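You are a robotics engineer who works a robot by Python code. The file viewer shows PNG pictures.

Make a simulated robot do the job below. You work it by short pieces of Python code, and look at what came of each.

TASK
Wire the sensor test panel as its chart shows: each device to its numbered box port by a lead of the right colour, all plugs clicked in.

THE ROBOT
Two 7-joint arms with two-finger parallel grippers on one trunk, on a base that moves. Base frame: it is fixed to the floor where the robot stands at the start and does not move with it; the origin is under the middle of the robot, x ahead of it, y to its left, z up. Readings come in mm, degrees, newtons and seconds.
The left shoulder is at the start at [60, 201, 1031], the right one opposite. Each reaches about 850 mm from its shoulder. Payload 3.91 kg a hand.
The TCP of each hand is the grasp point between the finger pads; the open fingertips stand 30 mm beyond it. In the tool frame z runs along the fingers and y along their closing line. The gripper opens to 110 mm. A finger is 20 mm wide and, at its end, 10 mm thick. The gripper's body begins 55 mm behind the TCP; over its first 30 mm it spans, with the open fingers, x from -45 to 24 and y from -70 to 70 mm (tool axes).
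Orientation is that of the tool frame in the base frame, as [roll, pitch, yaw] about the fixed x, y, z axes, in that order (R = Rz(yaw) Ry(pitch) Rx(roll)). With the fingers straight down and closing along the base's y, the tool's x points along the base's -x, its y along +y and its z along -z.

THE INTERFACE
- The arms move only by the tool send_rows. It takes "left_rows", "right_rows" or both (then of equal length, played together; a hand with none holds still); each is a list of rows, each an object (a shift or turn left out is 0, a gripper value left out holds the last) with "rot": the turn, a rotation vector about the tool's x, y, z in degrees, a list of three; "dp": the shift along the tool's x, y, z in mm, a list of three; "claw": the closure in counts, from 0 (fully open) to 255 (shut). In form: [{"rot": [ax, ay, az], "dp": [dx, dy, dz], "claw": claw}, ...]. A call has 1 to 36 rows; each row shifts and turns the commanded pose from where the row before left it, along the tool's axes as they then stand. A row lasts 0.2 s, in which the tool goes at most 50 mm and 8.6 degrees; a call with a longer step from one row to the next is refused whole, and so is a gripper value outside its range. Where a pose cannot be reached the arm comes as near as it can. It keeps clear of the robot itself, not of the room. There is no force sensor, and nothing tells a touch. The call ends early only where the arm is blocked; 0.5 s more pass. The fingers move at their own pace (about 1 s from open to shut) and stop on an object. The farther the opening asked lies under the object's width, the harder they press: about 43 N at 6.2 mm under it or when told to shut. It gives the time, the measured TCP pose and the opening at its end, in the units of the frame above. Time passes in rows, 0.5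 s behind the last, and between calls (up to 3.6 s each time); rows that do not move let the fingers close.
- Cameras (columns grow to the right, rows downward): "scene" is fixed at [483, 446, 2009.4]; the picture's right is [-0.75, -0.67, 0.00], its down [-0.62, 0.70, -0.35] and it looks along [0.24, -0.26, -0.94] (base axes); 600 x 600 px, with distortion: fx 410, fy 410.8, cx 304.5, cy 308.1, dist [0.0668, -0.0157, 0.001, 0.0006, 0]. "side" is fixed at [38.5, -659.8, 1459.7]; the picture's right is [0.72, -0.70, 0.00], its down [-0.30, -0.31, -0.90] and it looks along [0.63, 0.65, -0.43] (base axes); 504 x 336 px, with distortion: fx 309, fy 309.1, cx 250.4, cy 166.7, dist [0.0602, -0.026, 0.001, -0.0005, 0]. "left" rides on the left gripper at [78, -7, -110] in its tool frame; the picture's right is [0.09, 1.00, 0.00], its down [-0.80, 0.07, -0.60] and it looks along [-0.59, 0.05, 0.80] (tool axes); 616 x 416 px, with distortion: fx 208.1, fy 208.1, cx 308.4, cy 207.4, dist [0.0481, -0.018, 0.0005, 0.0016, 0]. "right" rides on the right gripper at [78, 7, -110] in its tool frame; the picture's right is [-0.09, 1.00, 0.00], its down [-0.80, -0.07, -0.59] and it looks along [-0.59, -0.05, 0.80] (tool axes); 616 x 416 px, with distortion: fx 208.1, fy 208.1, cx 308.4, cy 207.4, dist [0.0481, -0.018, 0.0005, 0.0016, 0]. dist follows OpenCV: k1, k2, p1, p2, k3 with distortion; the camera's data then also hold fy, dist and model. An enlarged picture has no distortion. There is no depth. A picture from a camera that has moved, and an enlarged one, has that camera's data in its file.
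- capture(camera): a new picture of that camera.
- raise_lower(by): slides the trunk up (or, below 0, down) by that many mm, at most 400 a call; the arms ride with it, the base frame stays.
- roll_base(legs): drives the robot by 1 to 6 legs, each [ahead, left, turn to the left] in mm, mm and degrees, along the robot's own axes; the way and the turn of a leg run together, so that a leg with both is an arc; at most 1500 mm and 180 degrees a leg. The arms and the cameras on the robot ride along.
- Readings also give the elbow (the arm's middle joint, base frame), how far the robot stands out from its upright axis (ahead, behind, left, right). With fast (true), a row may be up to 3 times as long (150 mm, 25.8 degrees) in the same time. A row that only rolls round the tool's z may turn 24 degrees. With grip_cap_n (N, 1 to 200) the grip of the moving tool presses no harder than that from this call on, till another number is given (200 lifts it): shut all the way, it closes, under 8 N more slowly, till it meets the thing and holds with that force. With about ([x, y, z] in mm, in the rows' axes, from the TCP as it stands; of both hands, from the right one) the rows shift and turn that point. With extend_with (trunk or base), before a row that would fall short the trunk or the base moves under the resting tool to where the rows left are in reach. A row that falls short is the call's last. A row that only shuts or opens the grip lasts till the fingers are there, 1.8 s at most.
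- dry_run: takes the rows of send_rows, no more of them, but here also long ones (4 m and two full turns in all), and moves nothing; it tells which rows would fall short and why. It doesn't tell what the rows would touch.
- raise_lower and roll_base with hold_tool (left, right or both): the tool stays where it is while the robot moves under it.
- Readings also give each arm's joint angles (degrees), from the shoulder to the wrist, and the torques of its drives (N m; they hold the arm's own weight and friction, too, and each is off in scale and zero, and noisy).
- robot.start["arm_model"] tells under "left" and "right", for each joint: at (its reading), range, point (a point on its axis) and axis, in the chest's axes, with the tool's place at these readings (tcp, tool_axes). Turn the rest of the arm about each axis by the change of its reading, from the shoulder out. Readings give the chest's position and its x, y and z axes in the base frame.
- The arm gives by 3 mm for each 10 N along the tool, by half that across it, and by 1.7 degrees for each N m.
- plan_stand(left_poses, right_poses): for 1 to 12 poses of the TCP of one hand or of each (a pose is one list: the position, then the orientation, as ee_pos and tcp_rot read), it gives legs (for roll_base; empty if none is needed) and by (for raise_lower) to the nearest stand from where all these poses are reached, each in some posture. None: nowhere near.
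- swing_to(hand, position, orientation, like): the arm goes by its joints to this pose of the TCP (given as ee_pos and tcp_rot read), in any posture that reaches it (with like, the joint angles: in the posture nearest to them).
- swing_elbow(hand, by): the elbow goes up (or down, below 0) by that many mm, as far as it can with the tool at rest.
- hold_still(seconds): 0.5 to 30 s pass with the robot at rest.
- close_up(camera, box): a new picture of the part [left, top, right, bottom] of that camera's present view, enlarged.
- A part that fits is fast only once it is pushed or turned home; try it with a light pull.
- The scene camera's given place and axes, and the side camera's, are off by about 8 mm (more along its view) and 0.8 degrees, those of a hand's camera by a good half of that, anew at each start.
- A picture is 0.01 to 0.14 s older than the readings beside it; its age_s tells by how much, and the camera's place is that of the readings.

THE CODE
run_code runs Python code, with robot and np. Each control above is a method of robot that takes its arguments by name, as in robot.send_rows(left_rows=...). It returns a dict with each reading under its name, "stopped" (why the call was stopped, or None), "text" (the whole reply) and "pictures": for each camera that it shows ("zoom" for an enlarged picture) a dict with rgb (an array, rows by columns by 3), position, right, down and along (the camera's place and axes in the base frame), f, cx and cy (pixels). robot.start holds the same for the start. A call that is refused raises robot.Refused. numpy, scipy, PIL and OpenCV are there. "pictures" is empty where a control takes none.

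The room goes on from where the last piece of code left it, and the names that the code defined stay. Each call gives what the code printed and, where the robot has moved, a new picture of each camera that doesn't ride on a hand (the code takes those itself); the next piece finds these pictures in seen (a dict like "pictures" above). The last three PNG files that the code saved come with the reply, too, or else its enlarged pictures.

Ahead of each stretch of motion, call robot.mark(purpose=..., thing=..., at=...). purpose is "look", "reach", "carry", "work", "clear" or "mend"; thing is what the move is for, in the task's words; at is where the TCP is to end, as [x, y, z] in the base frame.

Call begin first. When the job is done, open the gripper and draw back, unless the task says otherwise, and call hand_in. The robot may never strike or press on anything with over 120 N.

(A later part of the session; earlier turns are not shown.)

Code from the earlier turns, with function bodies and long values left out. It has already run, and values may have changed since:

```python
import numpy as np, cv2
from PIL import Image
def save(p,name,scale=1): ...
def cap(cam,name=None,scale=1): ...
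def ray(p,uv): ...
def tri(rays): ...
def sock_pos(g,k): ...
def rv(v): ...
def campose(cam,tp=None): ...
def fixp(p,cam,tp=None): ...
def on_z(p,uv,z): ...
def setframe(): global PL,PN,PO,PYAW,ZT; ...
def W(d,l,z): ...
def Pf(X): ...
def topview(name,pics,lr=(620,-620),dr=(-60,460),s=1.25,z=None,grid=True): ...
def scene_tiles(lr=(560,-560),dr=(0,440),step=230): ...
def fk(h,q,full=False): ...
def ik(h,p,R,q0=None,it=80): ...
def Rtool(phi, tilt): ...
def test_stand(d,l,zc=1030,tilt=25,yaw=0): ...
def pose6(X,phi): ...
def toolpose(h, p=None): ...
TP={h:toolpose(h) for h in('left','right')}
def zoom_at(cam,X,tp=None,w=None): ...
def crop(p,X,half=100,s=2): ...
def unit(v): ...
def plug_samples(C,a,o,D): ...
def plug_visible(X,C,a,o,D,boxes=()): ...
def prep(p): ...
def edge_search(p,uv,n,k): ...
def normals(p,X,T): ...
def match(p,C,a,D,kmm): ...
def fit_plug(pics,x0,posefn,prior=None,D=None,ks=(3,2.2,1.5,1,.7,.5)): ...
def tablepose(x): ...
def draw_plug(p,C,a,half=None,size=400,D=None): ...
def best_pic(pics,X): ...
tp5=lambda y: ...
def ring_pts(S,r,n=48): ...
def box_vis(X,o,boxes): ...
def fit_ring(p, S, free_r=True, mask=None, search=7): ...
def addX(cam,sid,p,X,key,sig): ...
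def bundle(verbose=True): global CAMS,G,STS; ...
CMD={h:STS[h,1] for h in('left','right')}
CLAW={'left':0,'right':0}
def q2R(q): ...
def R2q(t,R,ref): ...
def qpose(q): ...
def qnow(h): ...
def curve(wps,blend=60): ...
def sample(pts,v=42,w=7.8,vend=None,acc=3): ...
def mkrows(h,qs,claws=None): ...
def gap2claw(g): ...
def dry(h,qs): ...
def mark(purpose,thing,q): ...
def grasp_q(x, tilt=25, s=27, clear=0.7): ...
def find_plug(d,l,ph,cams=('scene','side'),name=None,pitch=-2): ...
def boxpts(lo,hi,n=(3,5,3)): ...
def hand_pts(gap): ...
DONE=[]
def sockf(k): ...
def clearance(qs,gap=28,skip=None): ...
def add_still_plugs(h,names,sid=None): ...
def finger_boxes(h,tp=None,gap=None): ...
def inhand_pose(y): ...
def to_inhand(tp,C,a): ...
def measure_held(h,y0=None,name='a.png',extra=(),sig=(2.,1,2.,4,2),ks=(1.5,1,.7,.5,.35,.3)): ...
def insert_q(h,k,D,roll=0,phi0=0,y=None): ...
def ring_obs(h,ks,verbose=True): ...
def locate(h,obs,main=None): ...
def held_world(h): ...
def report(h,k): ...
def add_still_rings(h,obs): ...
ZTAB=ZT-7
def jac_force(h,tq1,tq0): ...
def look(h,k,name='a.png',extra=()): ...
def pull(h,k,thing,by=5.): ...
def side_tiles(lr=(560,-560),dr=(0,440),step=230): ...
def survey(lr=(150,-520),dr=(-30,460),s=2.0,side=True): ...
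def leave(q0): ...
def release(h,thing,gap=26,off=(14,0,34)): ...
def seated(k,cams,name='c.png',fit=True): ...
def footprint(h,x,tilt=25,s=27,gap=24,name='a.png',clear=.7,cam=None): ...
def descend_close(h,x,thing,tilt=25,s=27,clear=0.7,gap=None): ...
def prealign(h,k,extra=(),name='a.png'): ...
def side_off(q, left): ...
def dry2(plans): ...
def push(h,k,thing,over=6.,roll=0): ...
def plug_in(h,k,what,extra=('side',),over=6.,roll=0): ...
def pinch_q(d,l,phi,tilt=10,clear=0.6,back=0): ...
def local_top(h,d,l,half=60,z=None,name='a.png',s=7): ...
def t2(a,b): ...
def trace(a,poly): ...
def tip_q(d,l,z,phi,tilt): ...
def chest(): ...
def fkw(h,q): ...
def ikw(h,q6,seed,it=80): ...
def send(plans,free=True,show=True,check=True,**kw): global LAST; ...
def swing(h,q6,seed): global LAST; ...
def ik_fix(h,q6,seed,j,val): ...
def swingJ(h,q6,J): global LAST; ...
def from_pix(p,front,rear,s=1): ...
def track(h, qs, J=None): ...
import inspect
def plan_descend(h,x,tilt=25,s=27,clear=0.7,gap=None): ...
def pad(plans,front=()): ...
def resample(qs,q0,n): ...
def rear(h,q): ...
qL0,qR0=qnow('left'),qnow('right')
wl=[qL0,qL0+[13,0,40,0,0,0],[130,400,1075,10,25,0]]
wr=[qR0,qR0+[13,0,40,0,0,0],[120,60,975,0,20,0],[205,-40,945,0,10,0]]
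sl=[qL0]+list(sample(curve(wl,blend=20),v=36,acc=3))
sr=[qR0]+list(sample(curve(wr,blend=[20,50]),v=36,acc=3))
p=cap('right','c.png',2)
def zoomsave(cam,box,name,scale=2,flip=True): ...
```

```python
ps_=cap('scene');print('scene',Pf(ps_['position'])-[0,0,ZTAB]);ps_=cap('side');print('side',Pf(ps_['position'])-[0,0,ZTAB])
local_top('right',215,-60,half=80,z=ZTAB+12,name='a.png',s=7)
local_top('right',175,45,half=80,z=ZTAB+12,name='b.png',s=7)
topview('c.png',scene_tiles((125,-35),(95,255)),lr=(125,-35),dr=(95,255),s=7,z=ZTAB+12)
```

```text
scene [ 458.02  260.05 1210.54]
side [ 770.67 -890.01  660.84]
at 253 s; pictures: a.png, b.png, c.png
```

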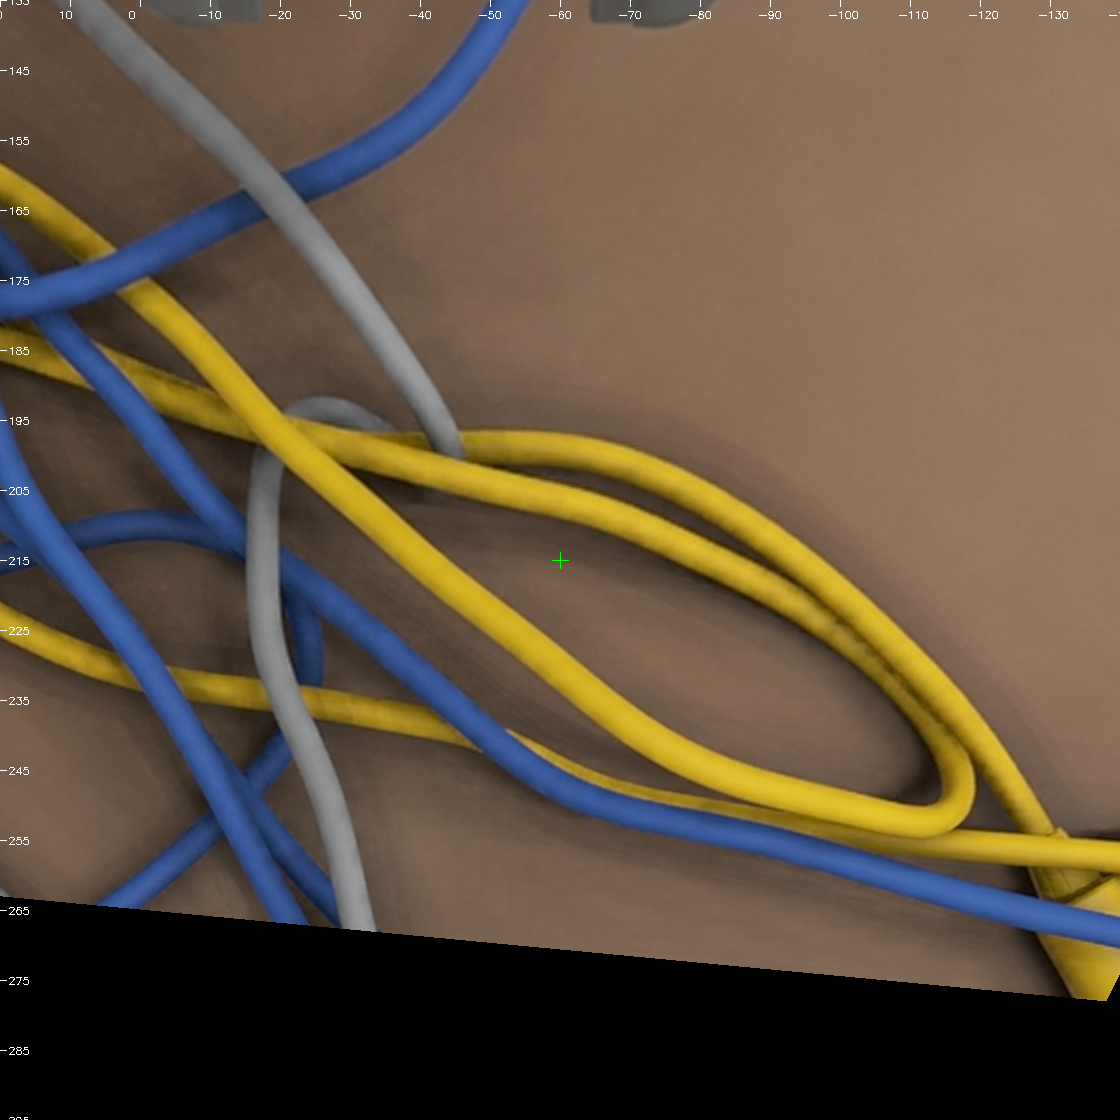

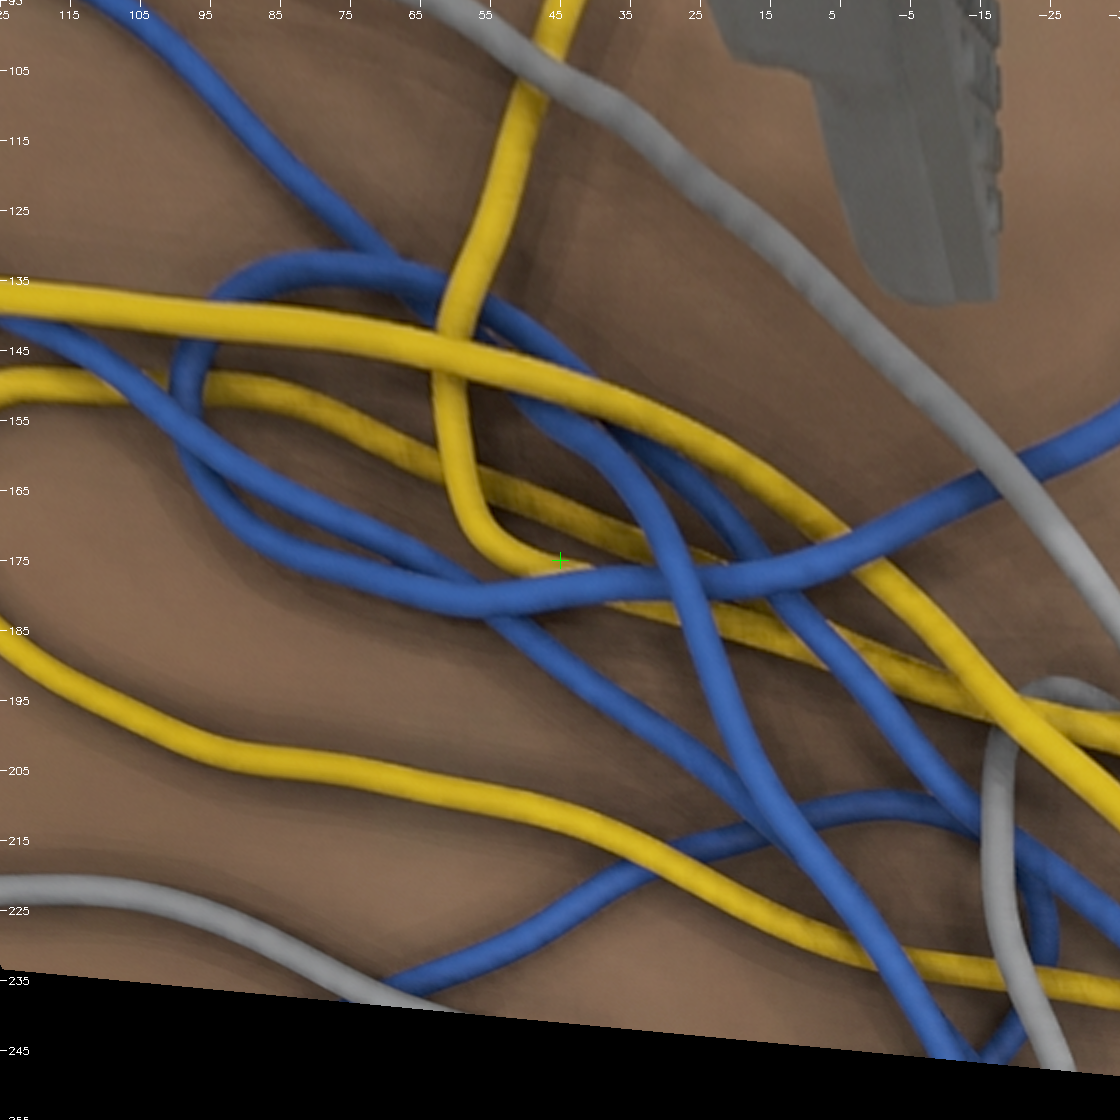

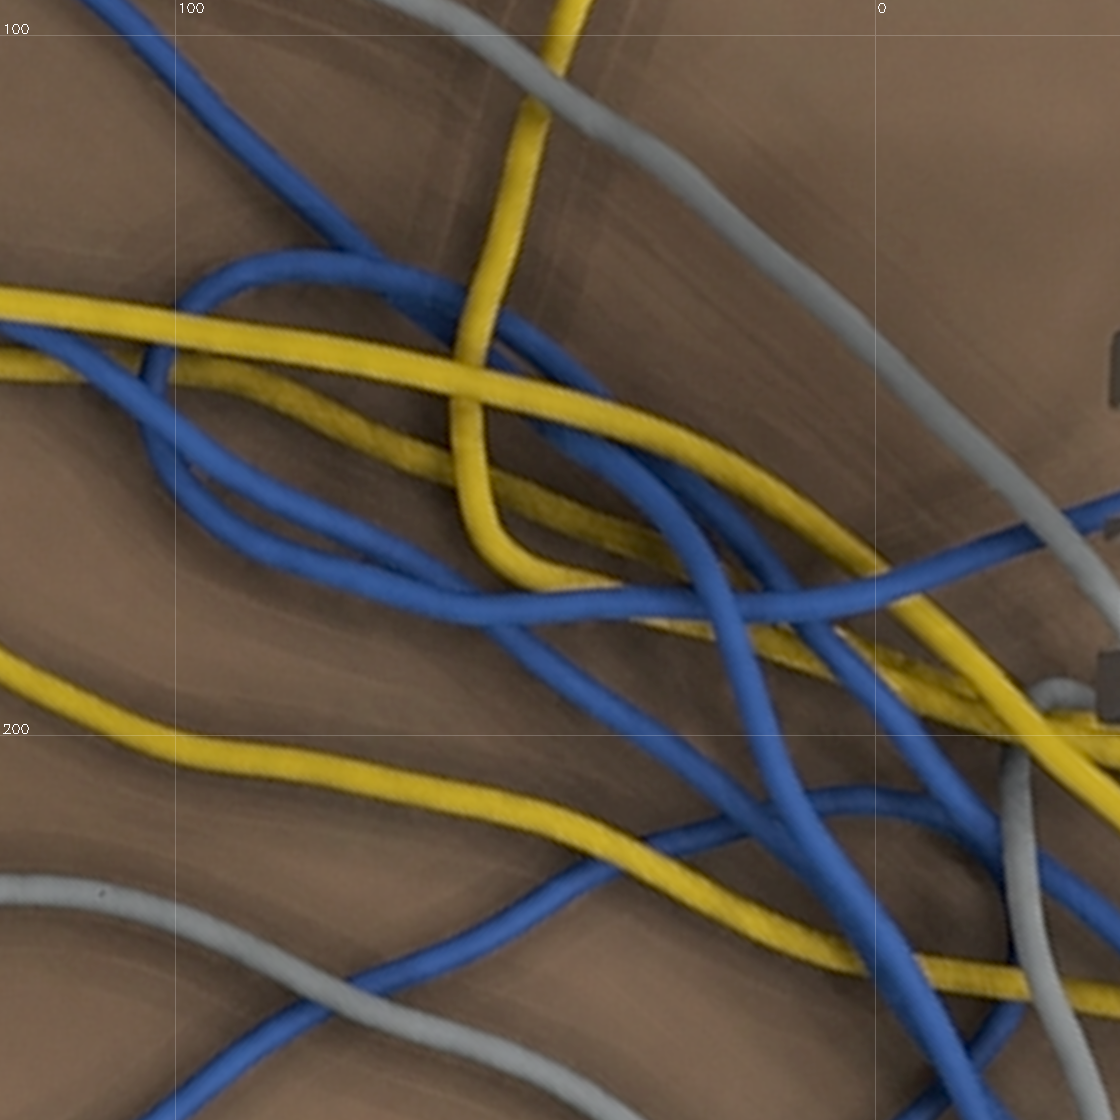

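```python
X=W(478,-110,ZT-5)
pa=zoom_at('scene',X);pb=zoom_at('side',X)
save(pa,'a.png',1.5);save(pb,'b.png',1.8)
print(pa['rgb'].shape,pb['rgb'].shape)
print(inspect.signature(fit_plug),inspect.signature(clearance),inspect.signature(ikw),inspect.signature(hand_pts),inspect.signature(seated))
```

```text
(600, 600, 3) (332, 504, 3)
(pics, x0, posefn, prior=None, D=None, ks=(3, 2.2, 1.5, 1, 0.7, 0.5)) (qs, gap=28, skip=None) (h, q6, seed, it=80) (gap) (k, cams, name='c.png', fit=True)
at 253 s; pictures: a.png, b.png
```

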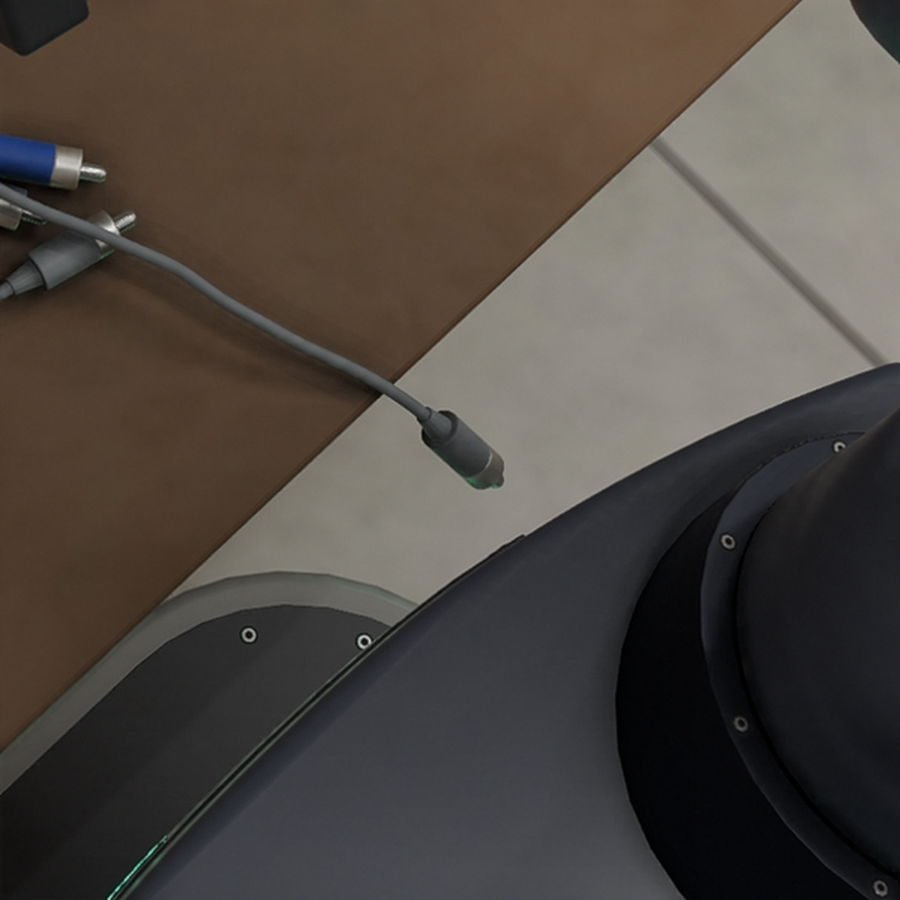

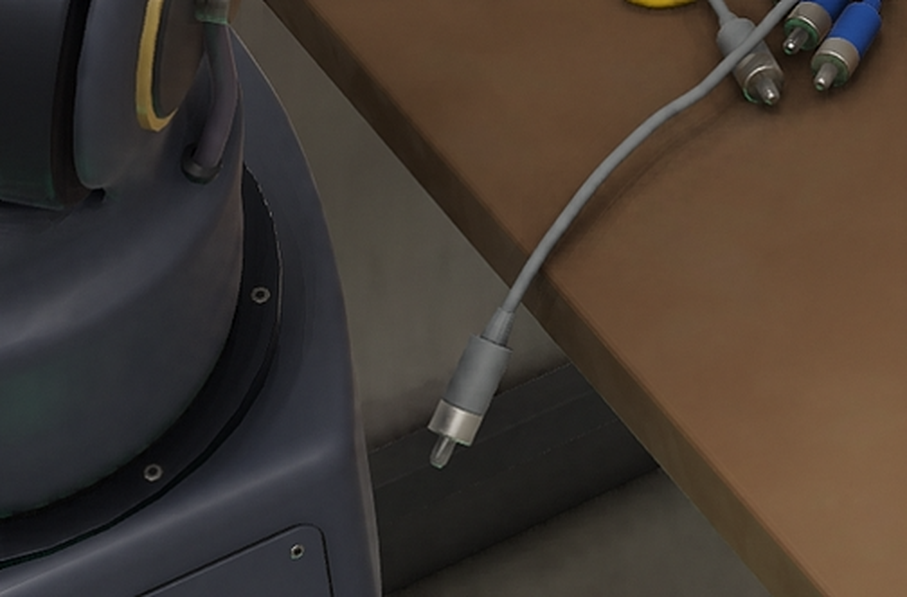

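```python
def on_line(pa,uv_a,pb,uvs_b):
    # point of picture a, triangulated against a polyline of picture b
    o,v=ray(pa,uv_a);best=None
    P=np.array(uvs_b,float);P=np.vstack([np.linspace(P[i],P[i+1],30) for i in range(len(P)-1)])
    for uv in P:
        o2,v2=ray(pb,uv);n=np.cross(v,v2);n/=np.linalg.norm(n);e=abs((o2-o)@n)
        if best is None or e<best[0]: best=(e,uv)
    X=tri([ray(pa,uv_a),ray(pb,best[1])]);X=X[0] if isinstance(X,tuple) else X
    return Pf(X)-[0,0,ZTAB],best[0]
poly=np.array([(790,10),(735,65),(700,92),(660,118),(600,175),(550,240),(510,305)])/1.8
for uv in [(110,240),(175,268),(230,303),(290,340),(350,368),(420,410)]:
    print(uv,on_line(pa,np.array(uv)/1.5,pb,poly))
ps_=cap('scene');print('left wall',Pf(on_z(ps_,(250,530),0)),Pf(on_z(ps_,(290,585),0)))
```

```text
(110, 240) (array([355.58, -69.73,  16.87]), np.float64(0.3284770320247512))
(175, 268) (array([376.48, -78.94,  17.14]), np.float64(0.030301484449351785))
(230, 303) (array([396.58, -84.39,  16.32]), np.float64(0.0009826118118691255))
(290, 340) (array([418.09, -91.57,  12.03]), np.float64(0.2270969700708419))
(350, 368) (array([ 437.36, -101.14,    7.15]), np.float64(0.10182912911678516))
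(420, 410) (array([ 462.19, -112.3 ,   -5.6 ]), np.float64(0.15418263268273133))
left wall [492.7  603.15   0.  ] [752.93 601.35   0.  ]
at 253 s; pictures: none, as the robot has not moved
```

```python
def tipq(d,l,z,phi,tilt):
    # TCP pose with the middle of the fingertips at (d,l) and their lowest corner z above the table
    R=q2R([0,0,0,phi,tilt,0]);X=W(d,l,ZTAB+z+9.8*abs(np.sin(np.radians(tilt))))-R@[0,0,29.7]
    return np.r_[Pf(X),phi,tilt,0]
h='right';CMD[h]=TP[h];q0=qnow(h)
qp=tipq(399,-85,7,17,-15);qa=qp+[0,0,40,0,0,0];print(qp)
qs=list(sample(curve([q0,qa+[-30,10,35,0,5,0],qa],blend=40)))
print(len(qs),dry(h,qs+[qp]));print(np.round(track(h,qs+[qp])[-3:]))
sh=[qp,tipq(390,-92,75,22,-15),tipq(300,-225,80,55,-5),tipq(185,-300,65,80,5)]
ss=list(sample(curve(sh,blend=[35,80]),v=30));print(len(ss),dry(h,qs+[qp]+ss))
```

```text
[391.65 -82.75 837.08  17.   -15.     0.  ]
7 every row is in reach
[[-49.  34. -29. 122.  -1.  49.   8.]
 [-48.  36. -28. 123.  -1.  47.   7.]
 [-44.  43. -26. 124.   1.  40.   6.]]
14 every row is in reach
at 253 s; pictures: scene, side
```

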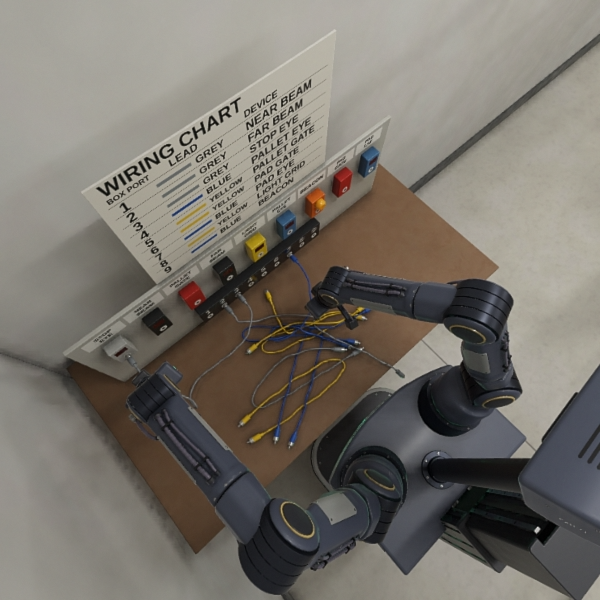

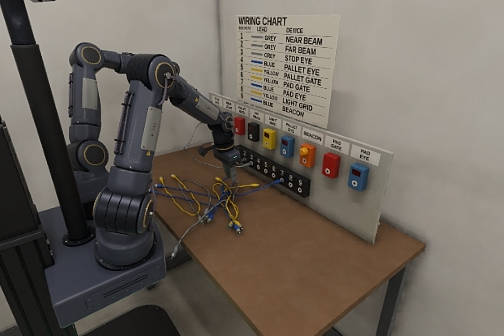

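```python
qs=list(sample(curve([q0,qa+[-30,10,35,0,5,0],qa,qp],blend=[40,20]),vend=4))
mark('reach','grey lead of port 2, its cord near the table edge',qp)
ok=send({'right':(qs+[qp],[None]*len(qs)+[255])},free=True,grip_cap_n=22)
p=cap('right','a.png',2)
```

```text
right t 256.5 rows 10 q [391.6 -82.8 837.1  17.  -15.    0. ] err [-0.1  0.   1.4  0.2  0.1  0.1] gap 3.3 J [-45  42 -27 124   2  40   5]
at 257 s; pictures: scene, side, a.png
```

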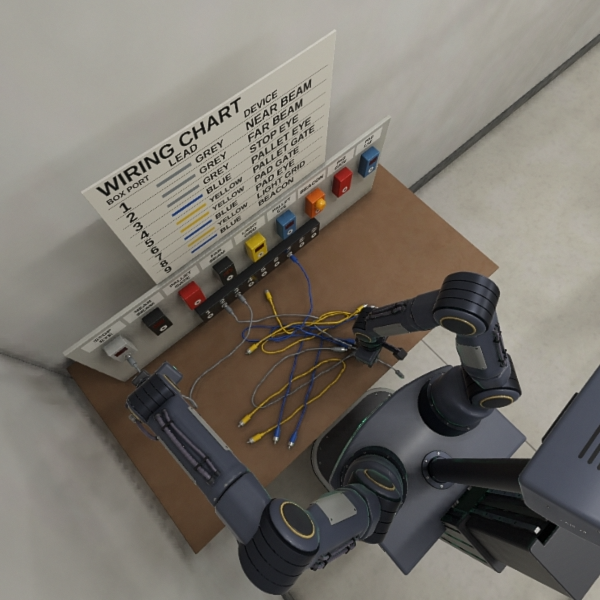

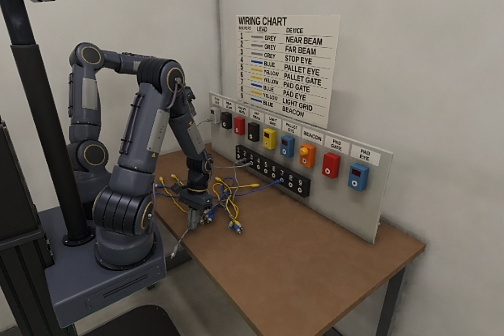

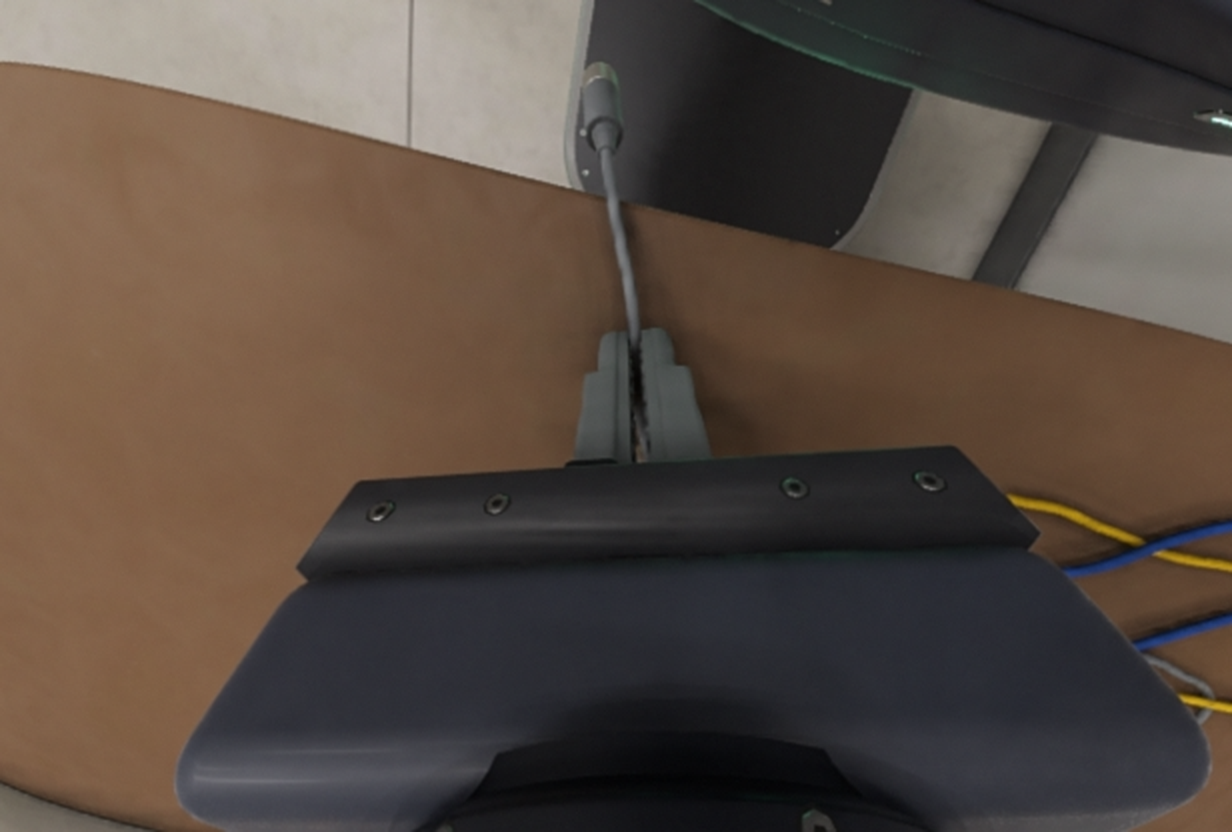

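```python
CMD[h]=TP[h];q0=qnow(h)
sh=[q0,tipq(390,-92,80,22,-15),tipq(305,-225,80,55,-5),tipq(190,-300,62,78,5)]
ss=list(sample(curve(sh,blend=[35,80]),v=30))
mark('work','grey lead of port 2, out from under the yellow lead',ss[-1])
ok=send({'right':(ss,[None]*len(ss))},free=True)
survey((250,-450),(0,460),2)
```

```text
right t 260.1 rows 14 q [ 190.5 -302.5  891.3   78.     5.     0. ] err [ 1.7  0.5 -0.9 -0.1 -0.1  0.2] gap 3.4 J [  1  33 -17  93  -7  50 -89]
at 262 s; pictures: scene, side, a.png, b.png
```

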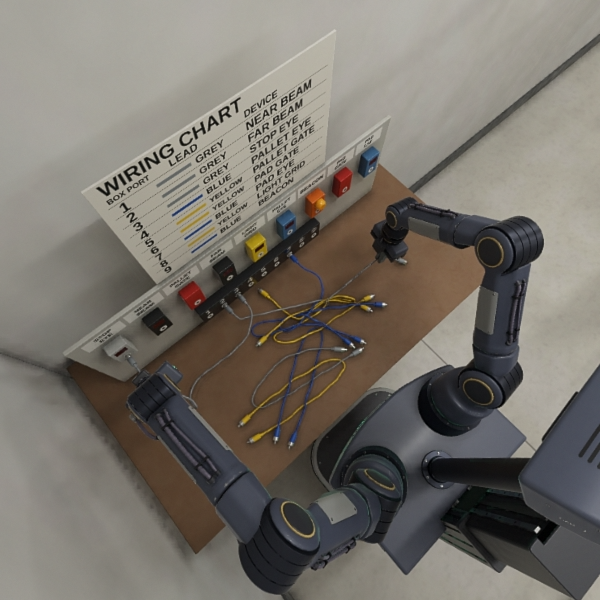

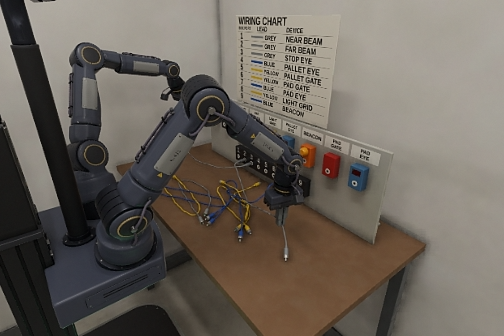

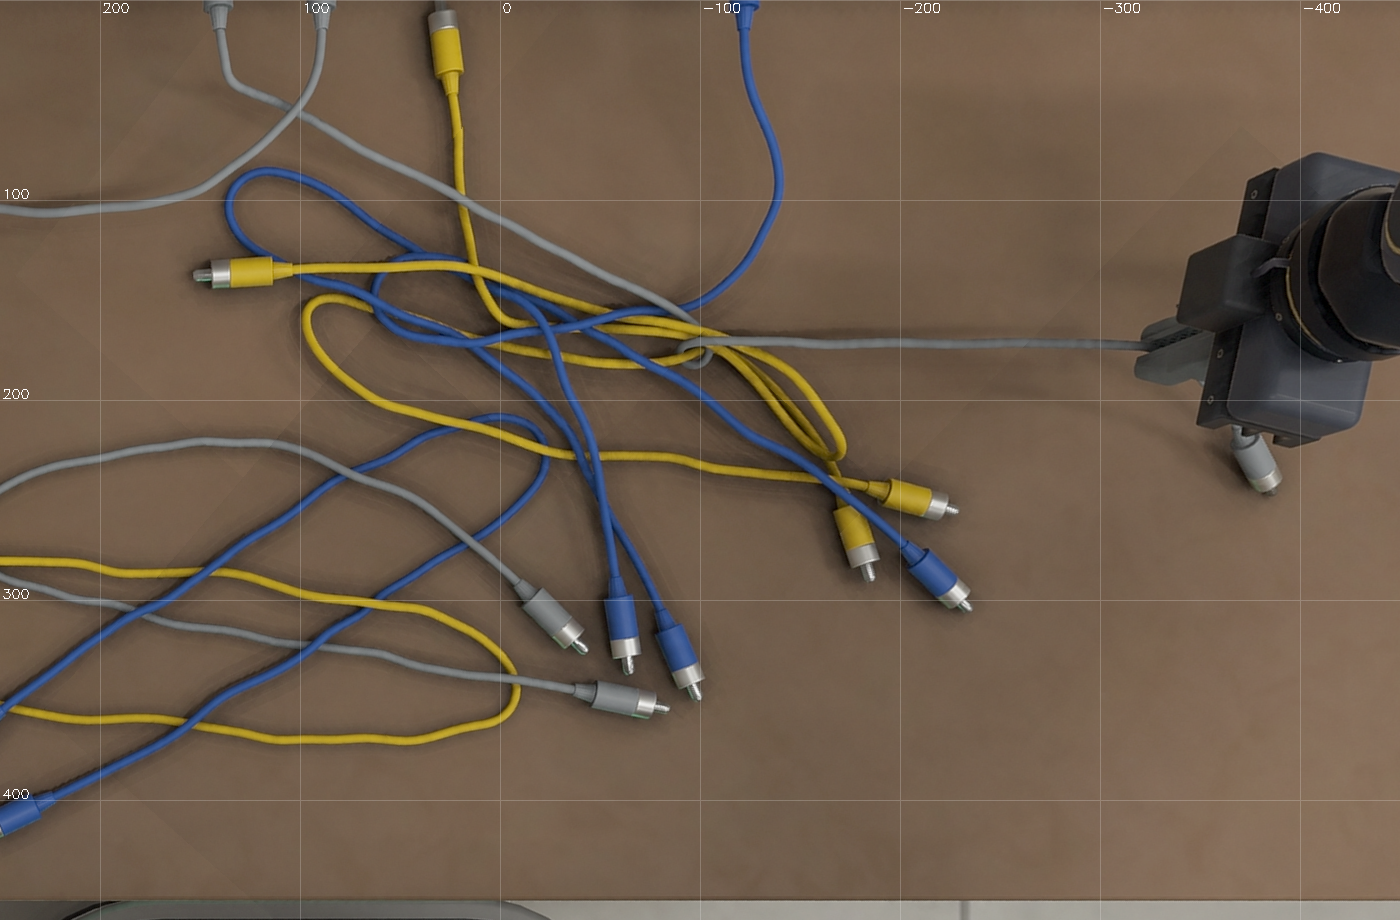

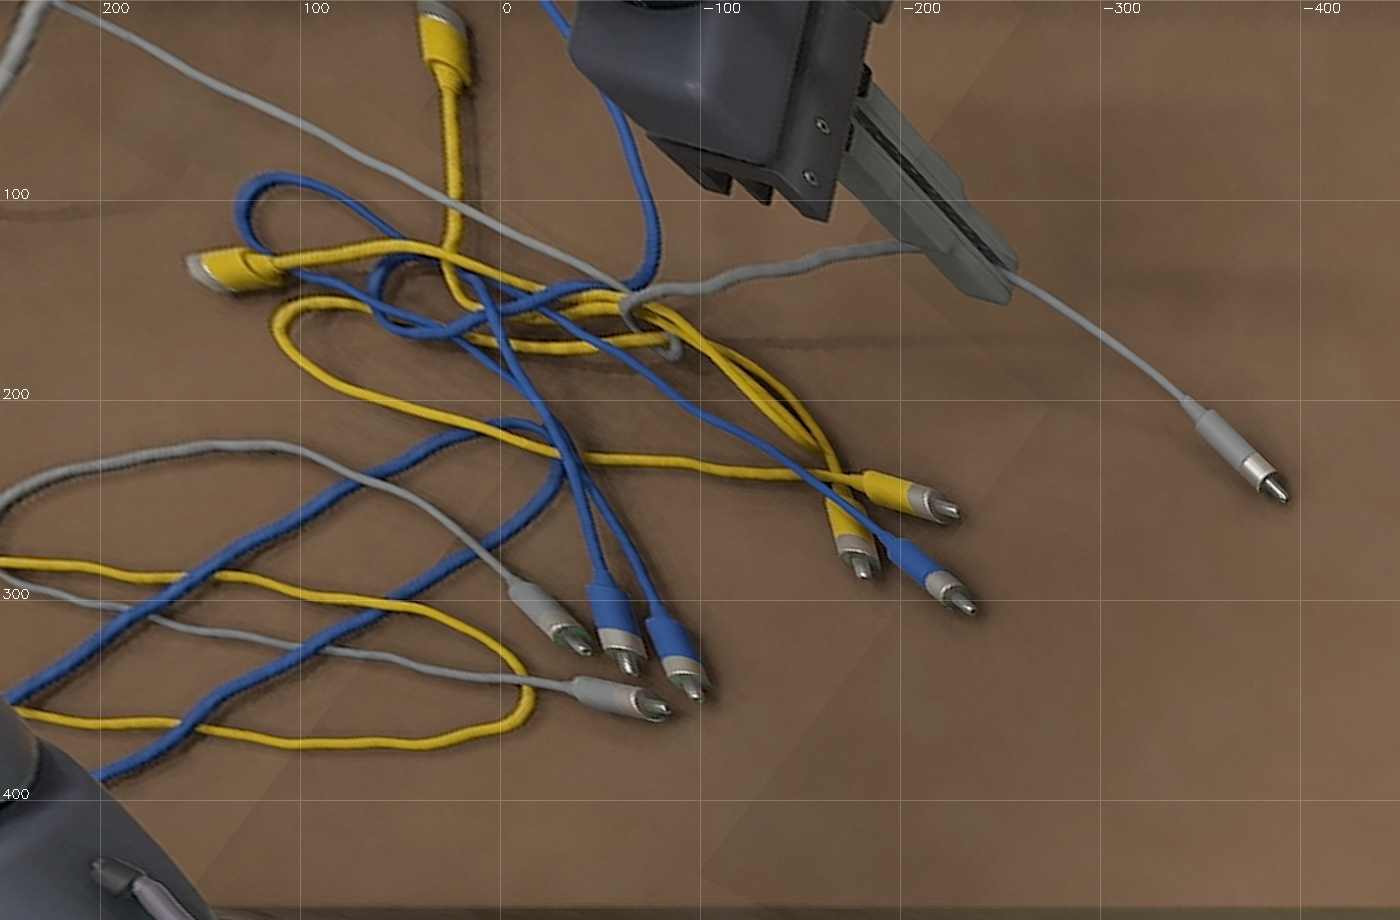

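```python
X=W(175,-100,ZTAB+18)
def zcrop(cam,X,half,name,size=900,flip=False):
    p=zoom_at(cam,X,TP.get(cam));v=X-p['position'];z=v@p['along'];u0=p['cx']+p['f']*(v@p['right'])/z;v0=p['cy']+p['f']*(v@p['down'])/z;r=half*p['f']/z
    im=Image.fromarray(p['rgb']).transform((size,size),Image.EXTENT,(u0-r,v0-r,u0+r,v0+r),Image.BICUBIC)
    if flip: im=im.rotate(180)
    im.save(name);return p
zcrop('scene',X,45,'a.png');zcrop('side',X,45,'b.png');zcrop('right',X,45,'c.png',flip=True)
print(seated('2',('scene','side'),name=None) if False else '')
```

```text
at 262 s; pictures: a.png, b.png, c.png
```

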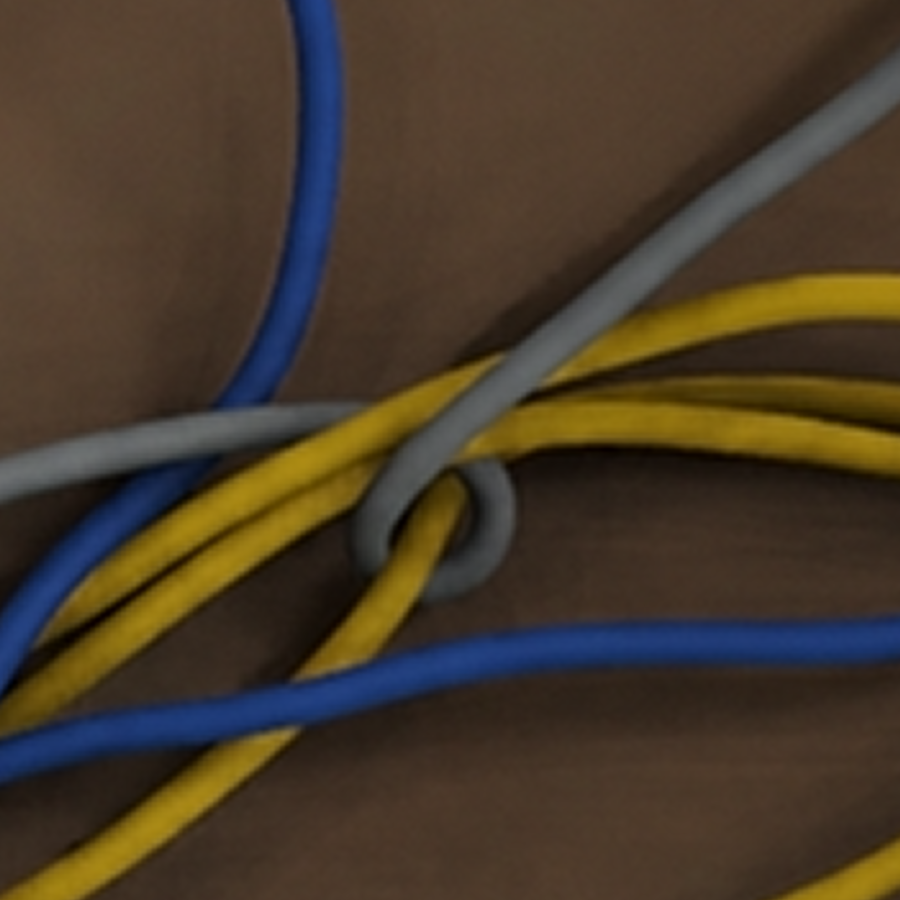

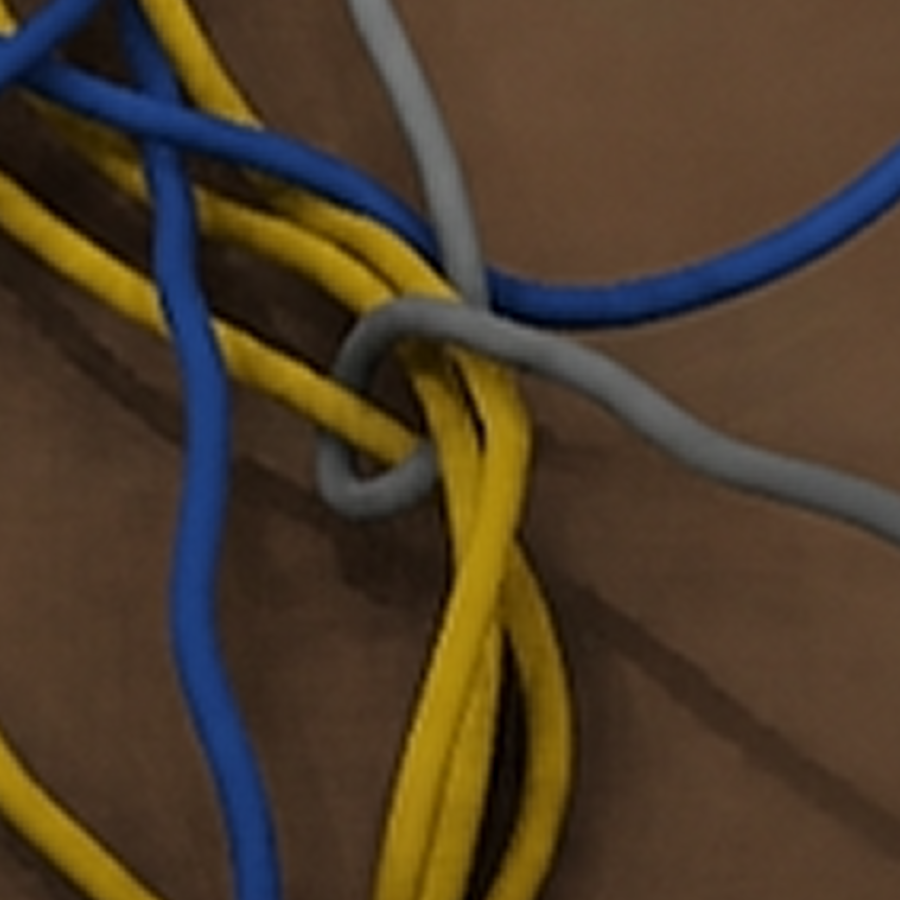

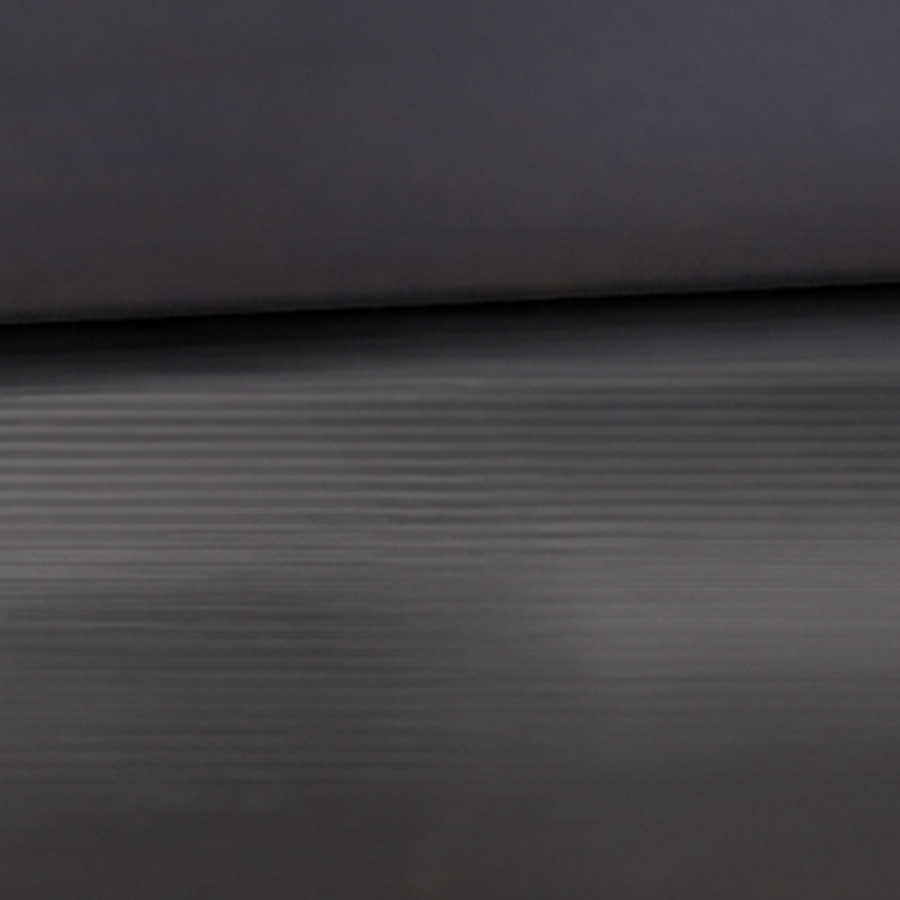

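```python
for h_ in ('left','right'): CMD[h_]=TP[h_]
qR0,qL0=qnow('right'),qnow('left')
wr=[qR0,tipq(170,-255,135,80,5),tipq(140,-150,200,85,0)]
sr=list(sample(curve(wr,blend=70),v=26))
C_=np.array([172,-100,20.])
def tip_of(q):
    t,R=qpose(q);return Pf(t+R@[0,0,22])-[0,0,ZTAB]
print([round(np.linalg.norm(tip_of(q)-C_)) for q in [qR0]+sr])
qaL=tipq(136,78,62,-90,15)
wl=[qL0,[150,260,1020,-45,20,0],qaL+[0,25,35,0,0,0],qaL]
sl=list(sample(curve(wl,blend=[80,30])));print(len(sl),len(sr),clearance(sl,16),clearance(sr,4))
pl=pad({'left':(sl,[gap2claw(16)]+[None]*(len(sl)-1)),'right':(sr,None)})
print(dry2({h:v[0] for h,v in pl.items()}))
```

```text
[207, 205, 201, 197, 193, 190, 188, 187, 188, 191, 195, 197]
16 11 {'fing-panel': (108.2, 0), 'fing-table': (61.7, 15), 'dome': (272.9, 15), 'plugs': (50.1, 15), 'body-panel': (66.0, 15), 'body-table': (139.9, 15)} {'fing-panel': (120.0, 10), 'fing-table': (67.7, 0), 'dome': (61.9, 7), 'plugs': (142.4, 9), 'body-panel': (68.1, 10), 'body-table': (151.1, 0)}
every row is in reach
at 262 s; pictures: scene, side
```

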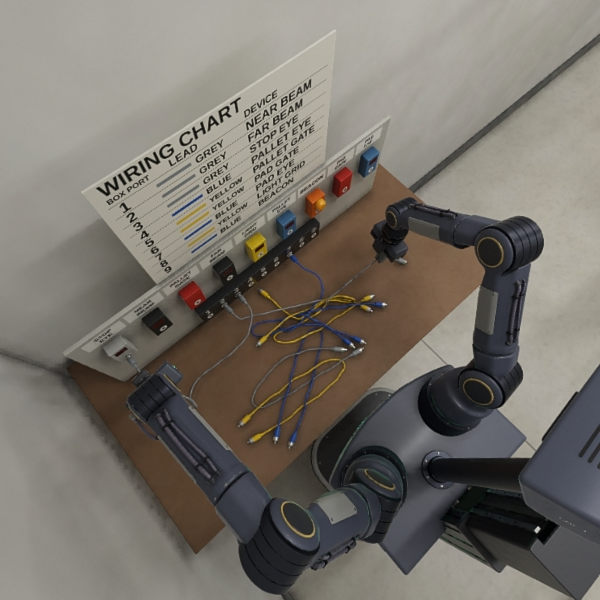

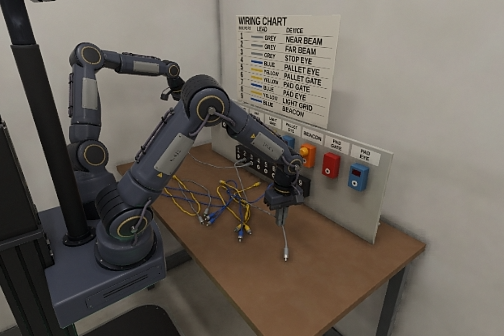

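```python
mark('mend','grey lead wound round a yellow one; yellow lead for port 6',qaL)
ok=send(pl,free=True)
X=W(170,-90,ZTAB+25)
zcrop('scene',X,70,'a.png');zcrop('side',X,70,'b.png')
local_top('left',140,70,half=55,z=ZTAB+15,name='c.png',s=8)
```

```text
left t 266.2 rows 16 q [136.   85.7 892.1 -90.   15.    0. ] err [ 0.1 -0.4  1.1  0.3  0.2 -0.3] gap 16.4 J [  8  52  30  81 -34  58 -58]
right t 266.2 rows 16 q [ 140.  -150.  1028.6   85.    -0.     0. ] err [-0.4  0.  -0.8 -0.   0.1 -0.1] gap 3.4 J [-20  36 -13  73 -12  75 -72]
at 269 s; pictures: scene, side, a.png, b.png, c.png
```

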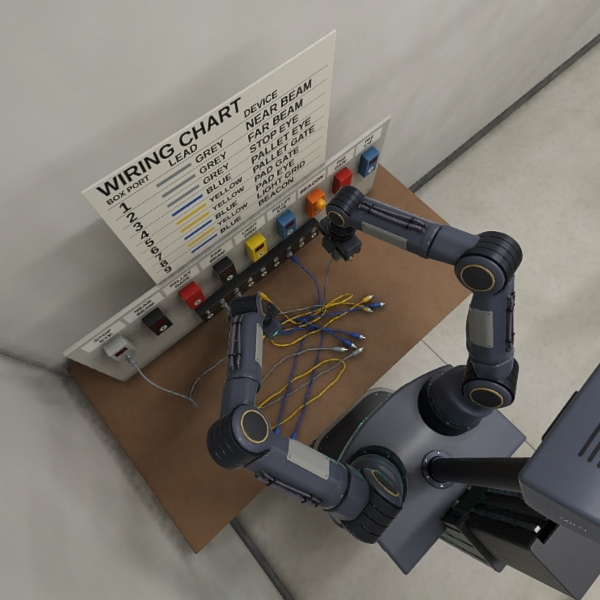

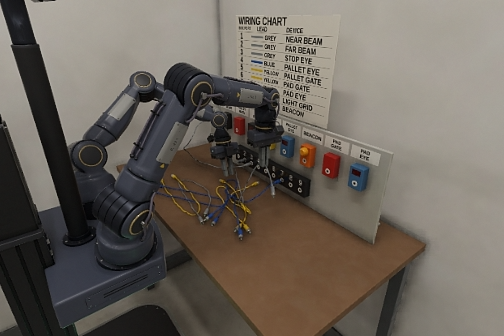

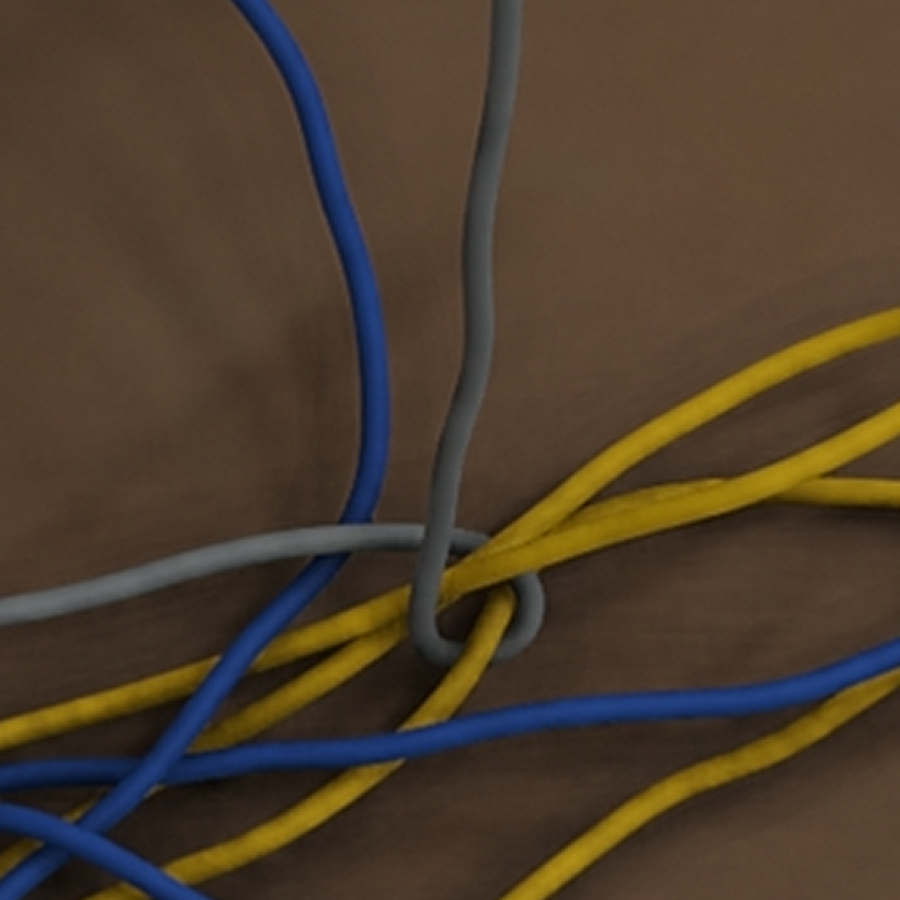

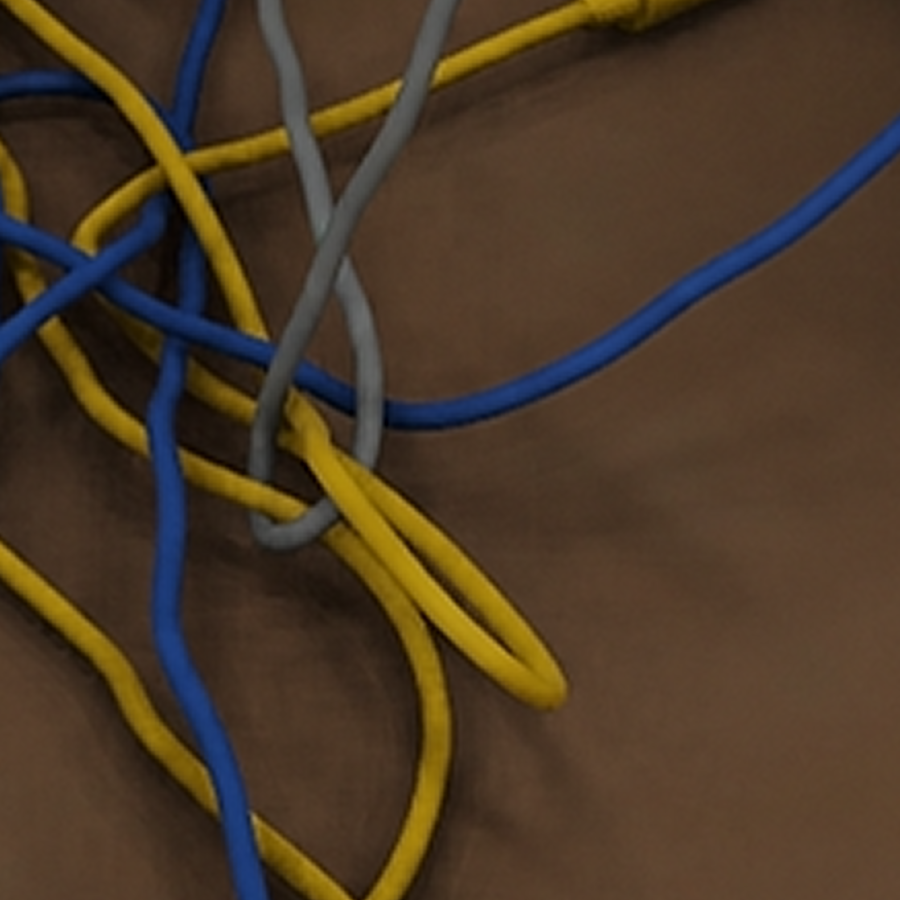

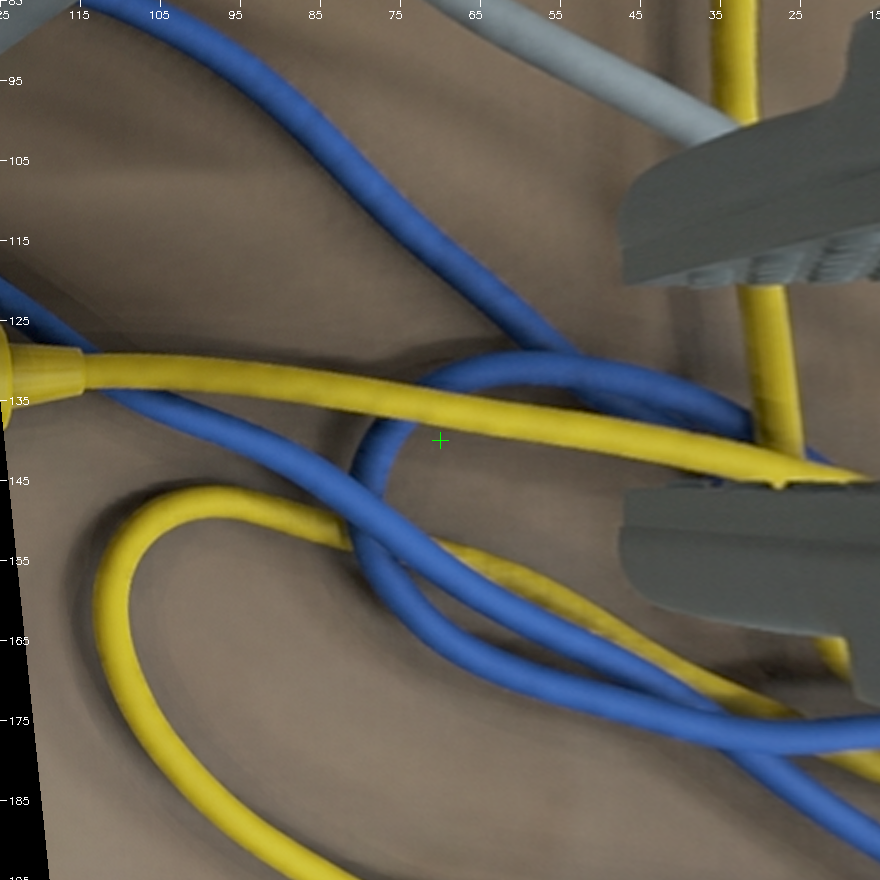

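```python
pz=zoom_at('side',W(140,70,ZTAB+15))
topview('a.png',[pz],lr=(125,15),dr=(85,195),s=8,z=ZTAB+15)
```

```text
at 269 s; pictures: a.png
```

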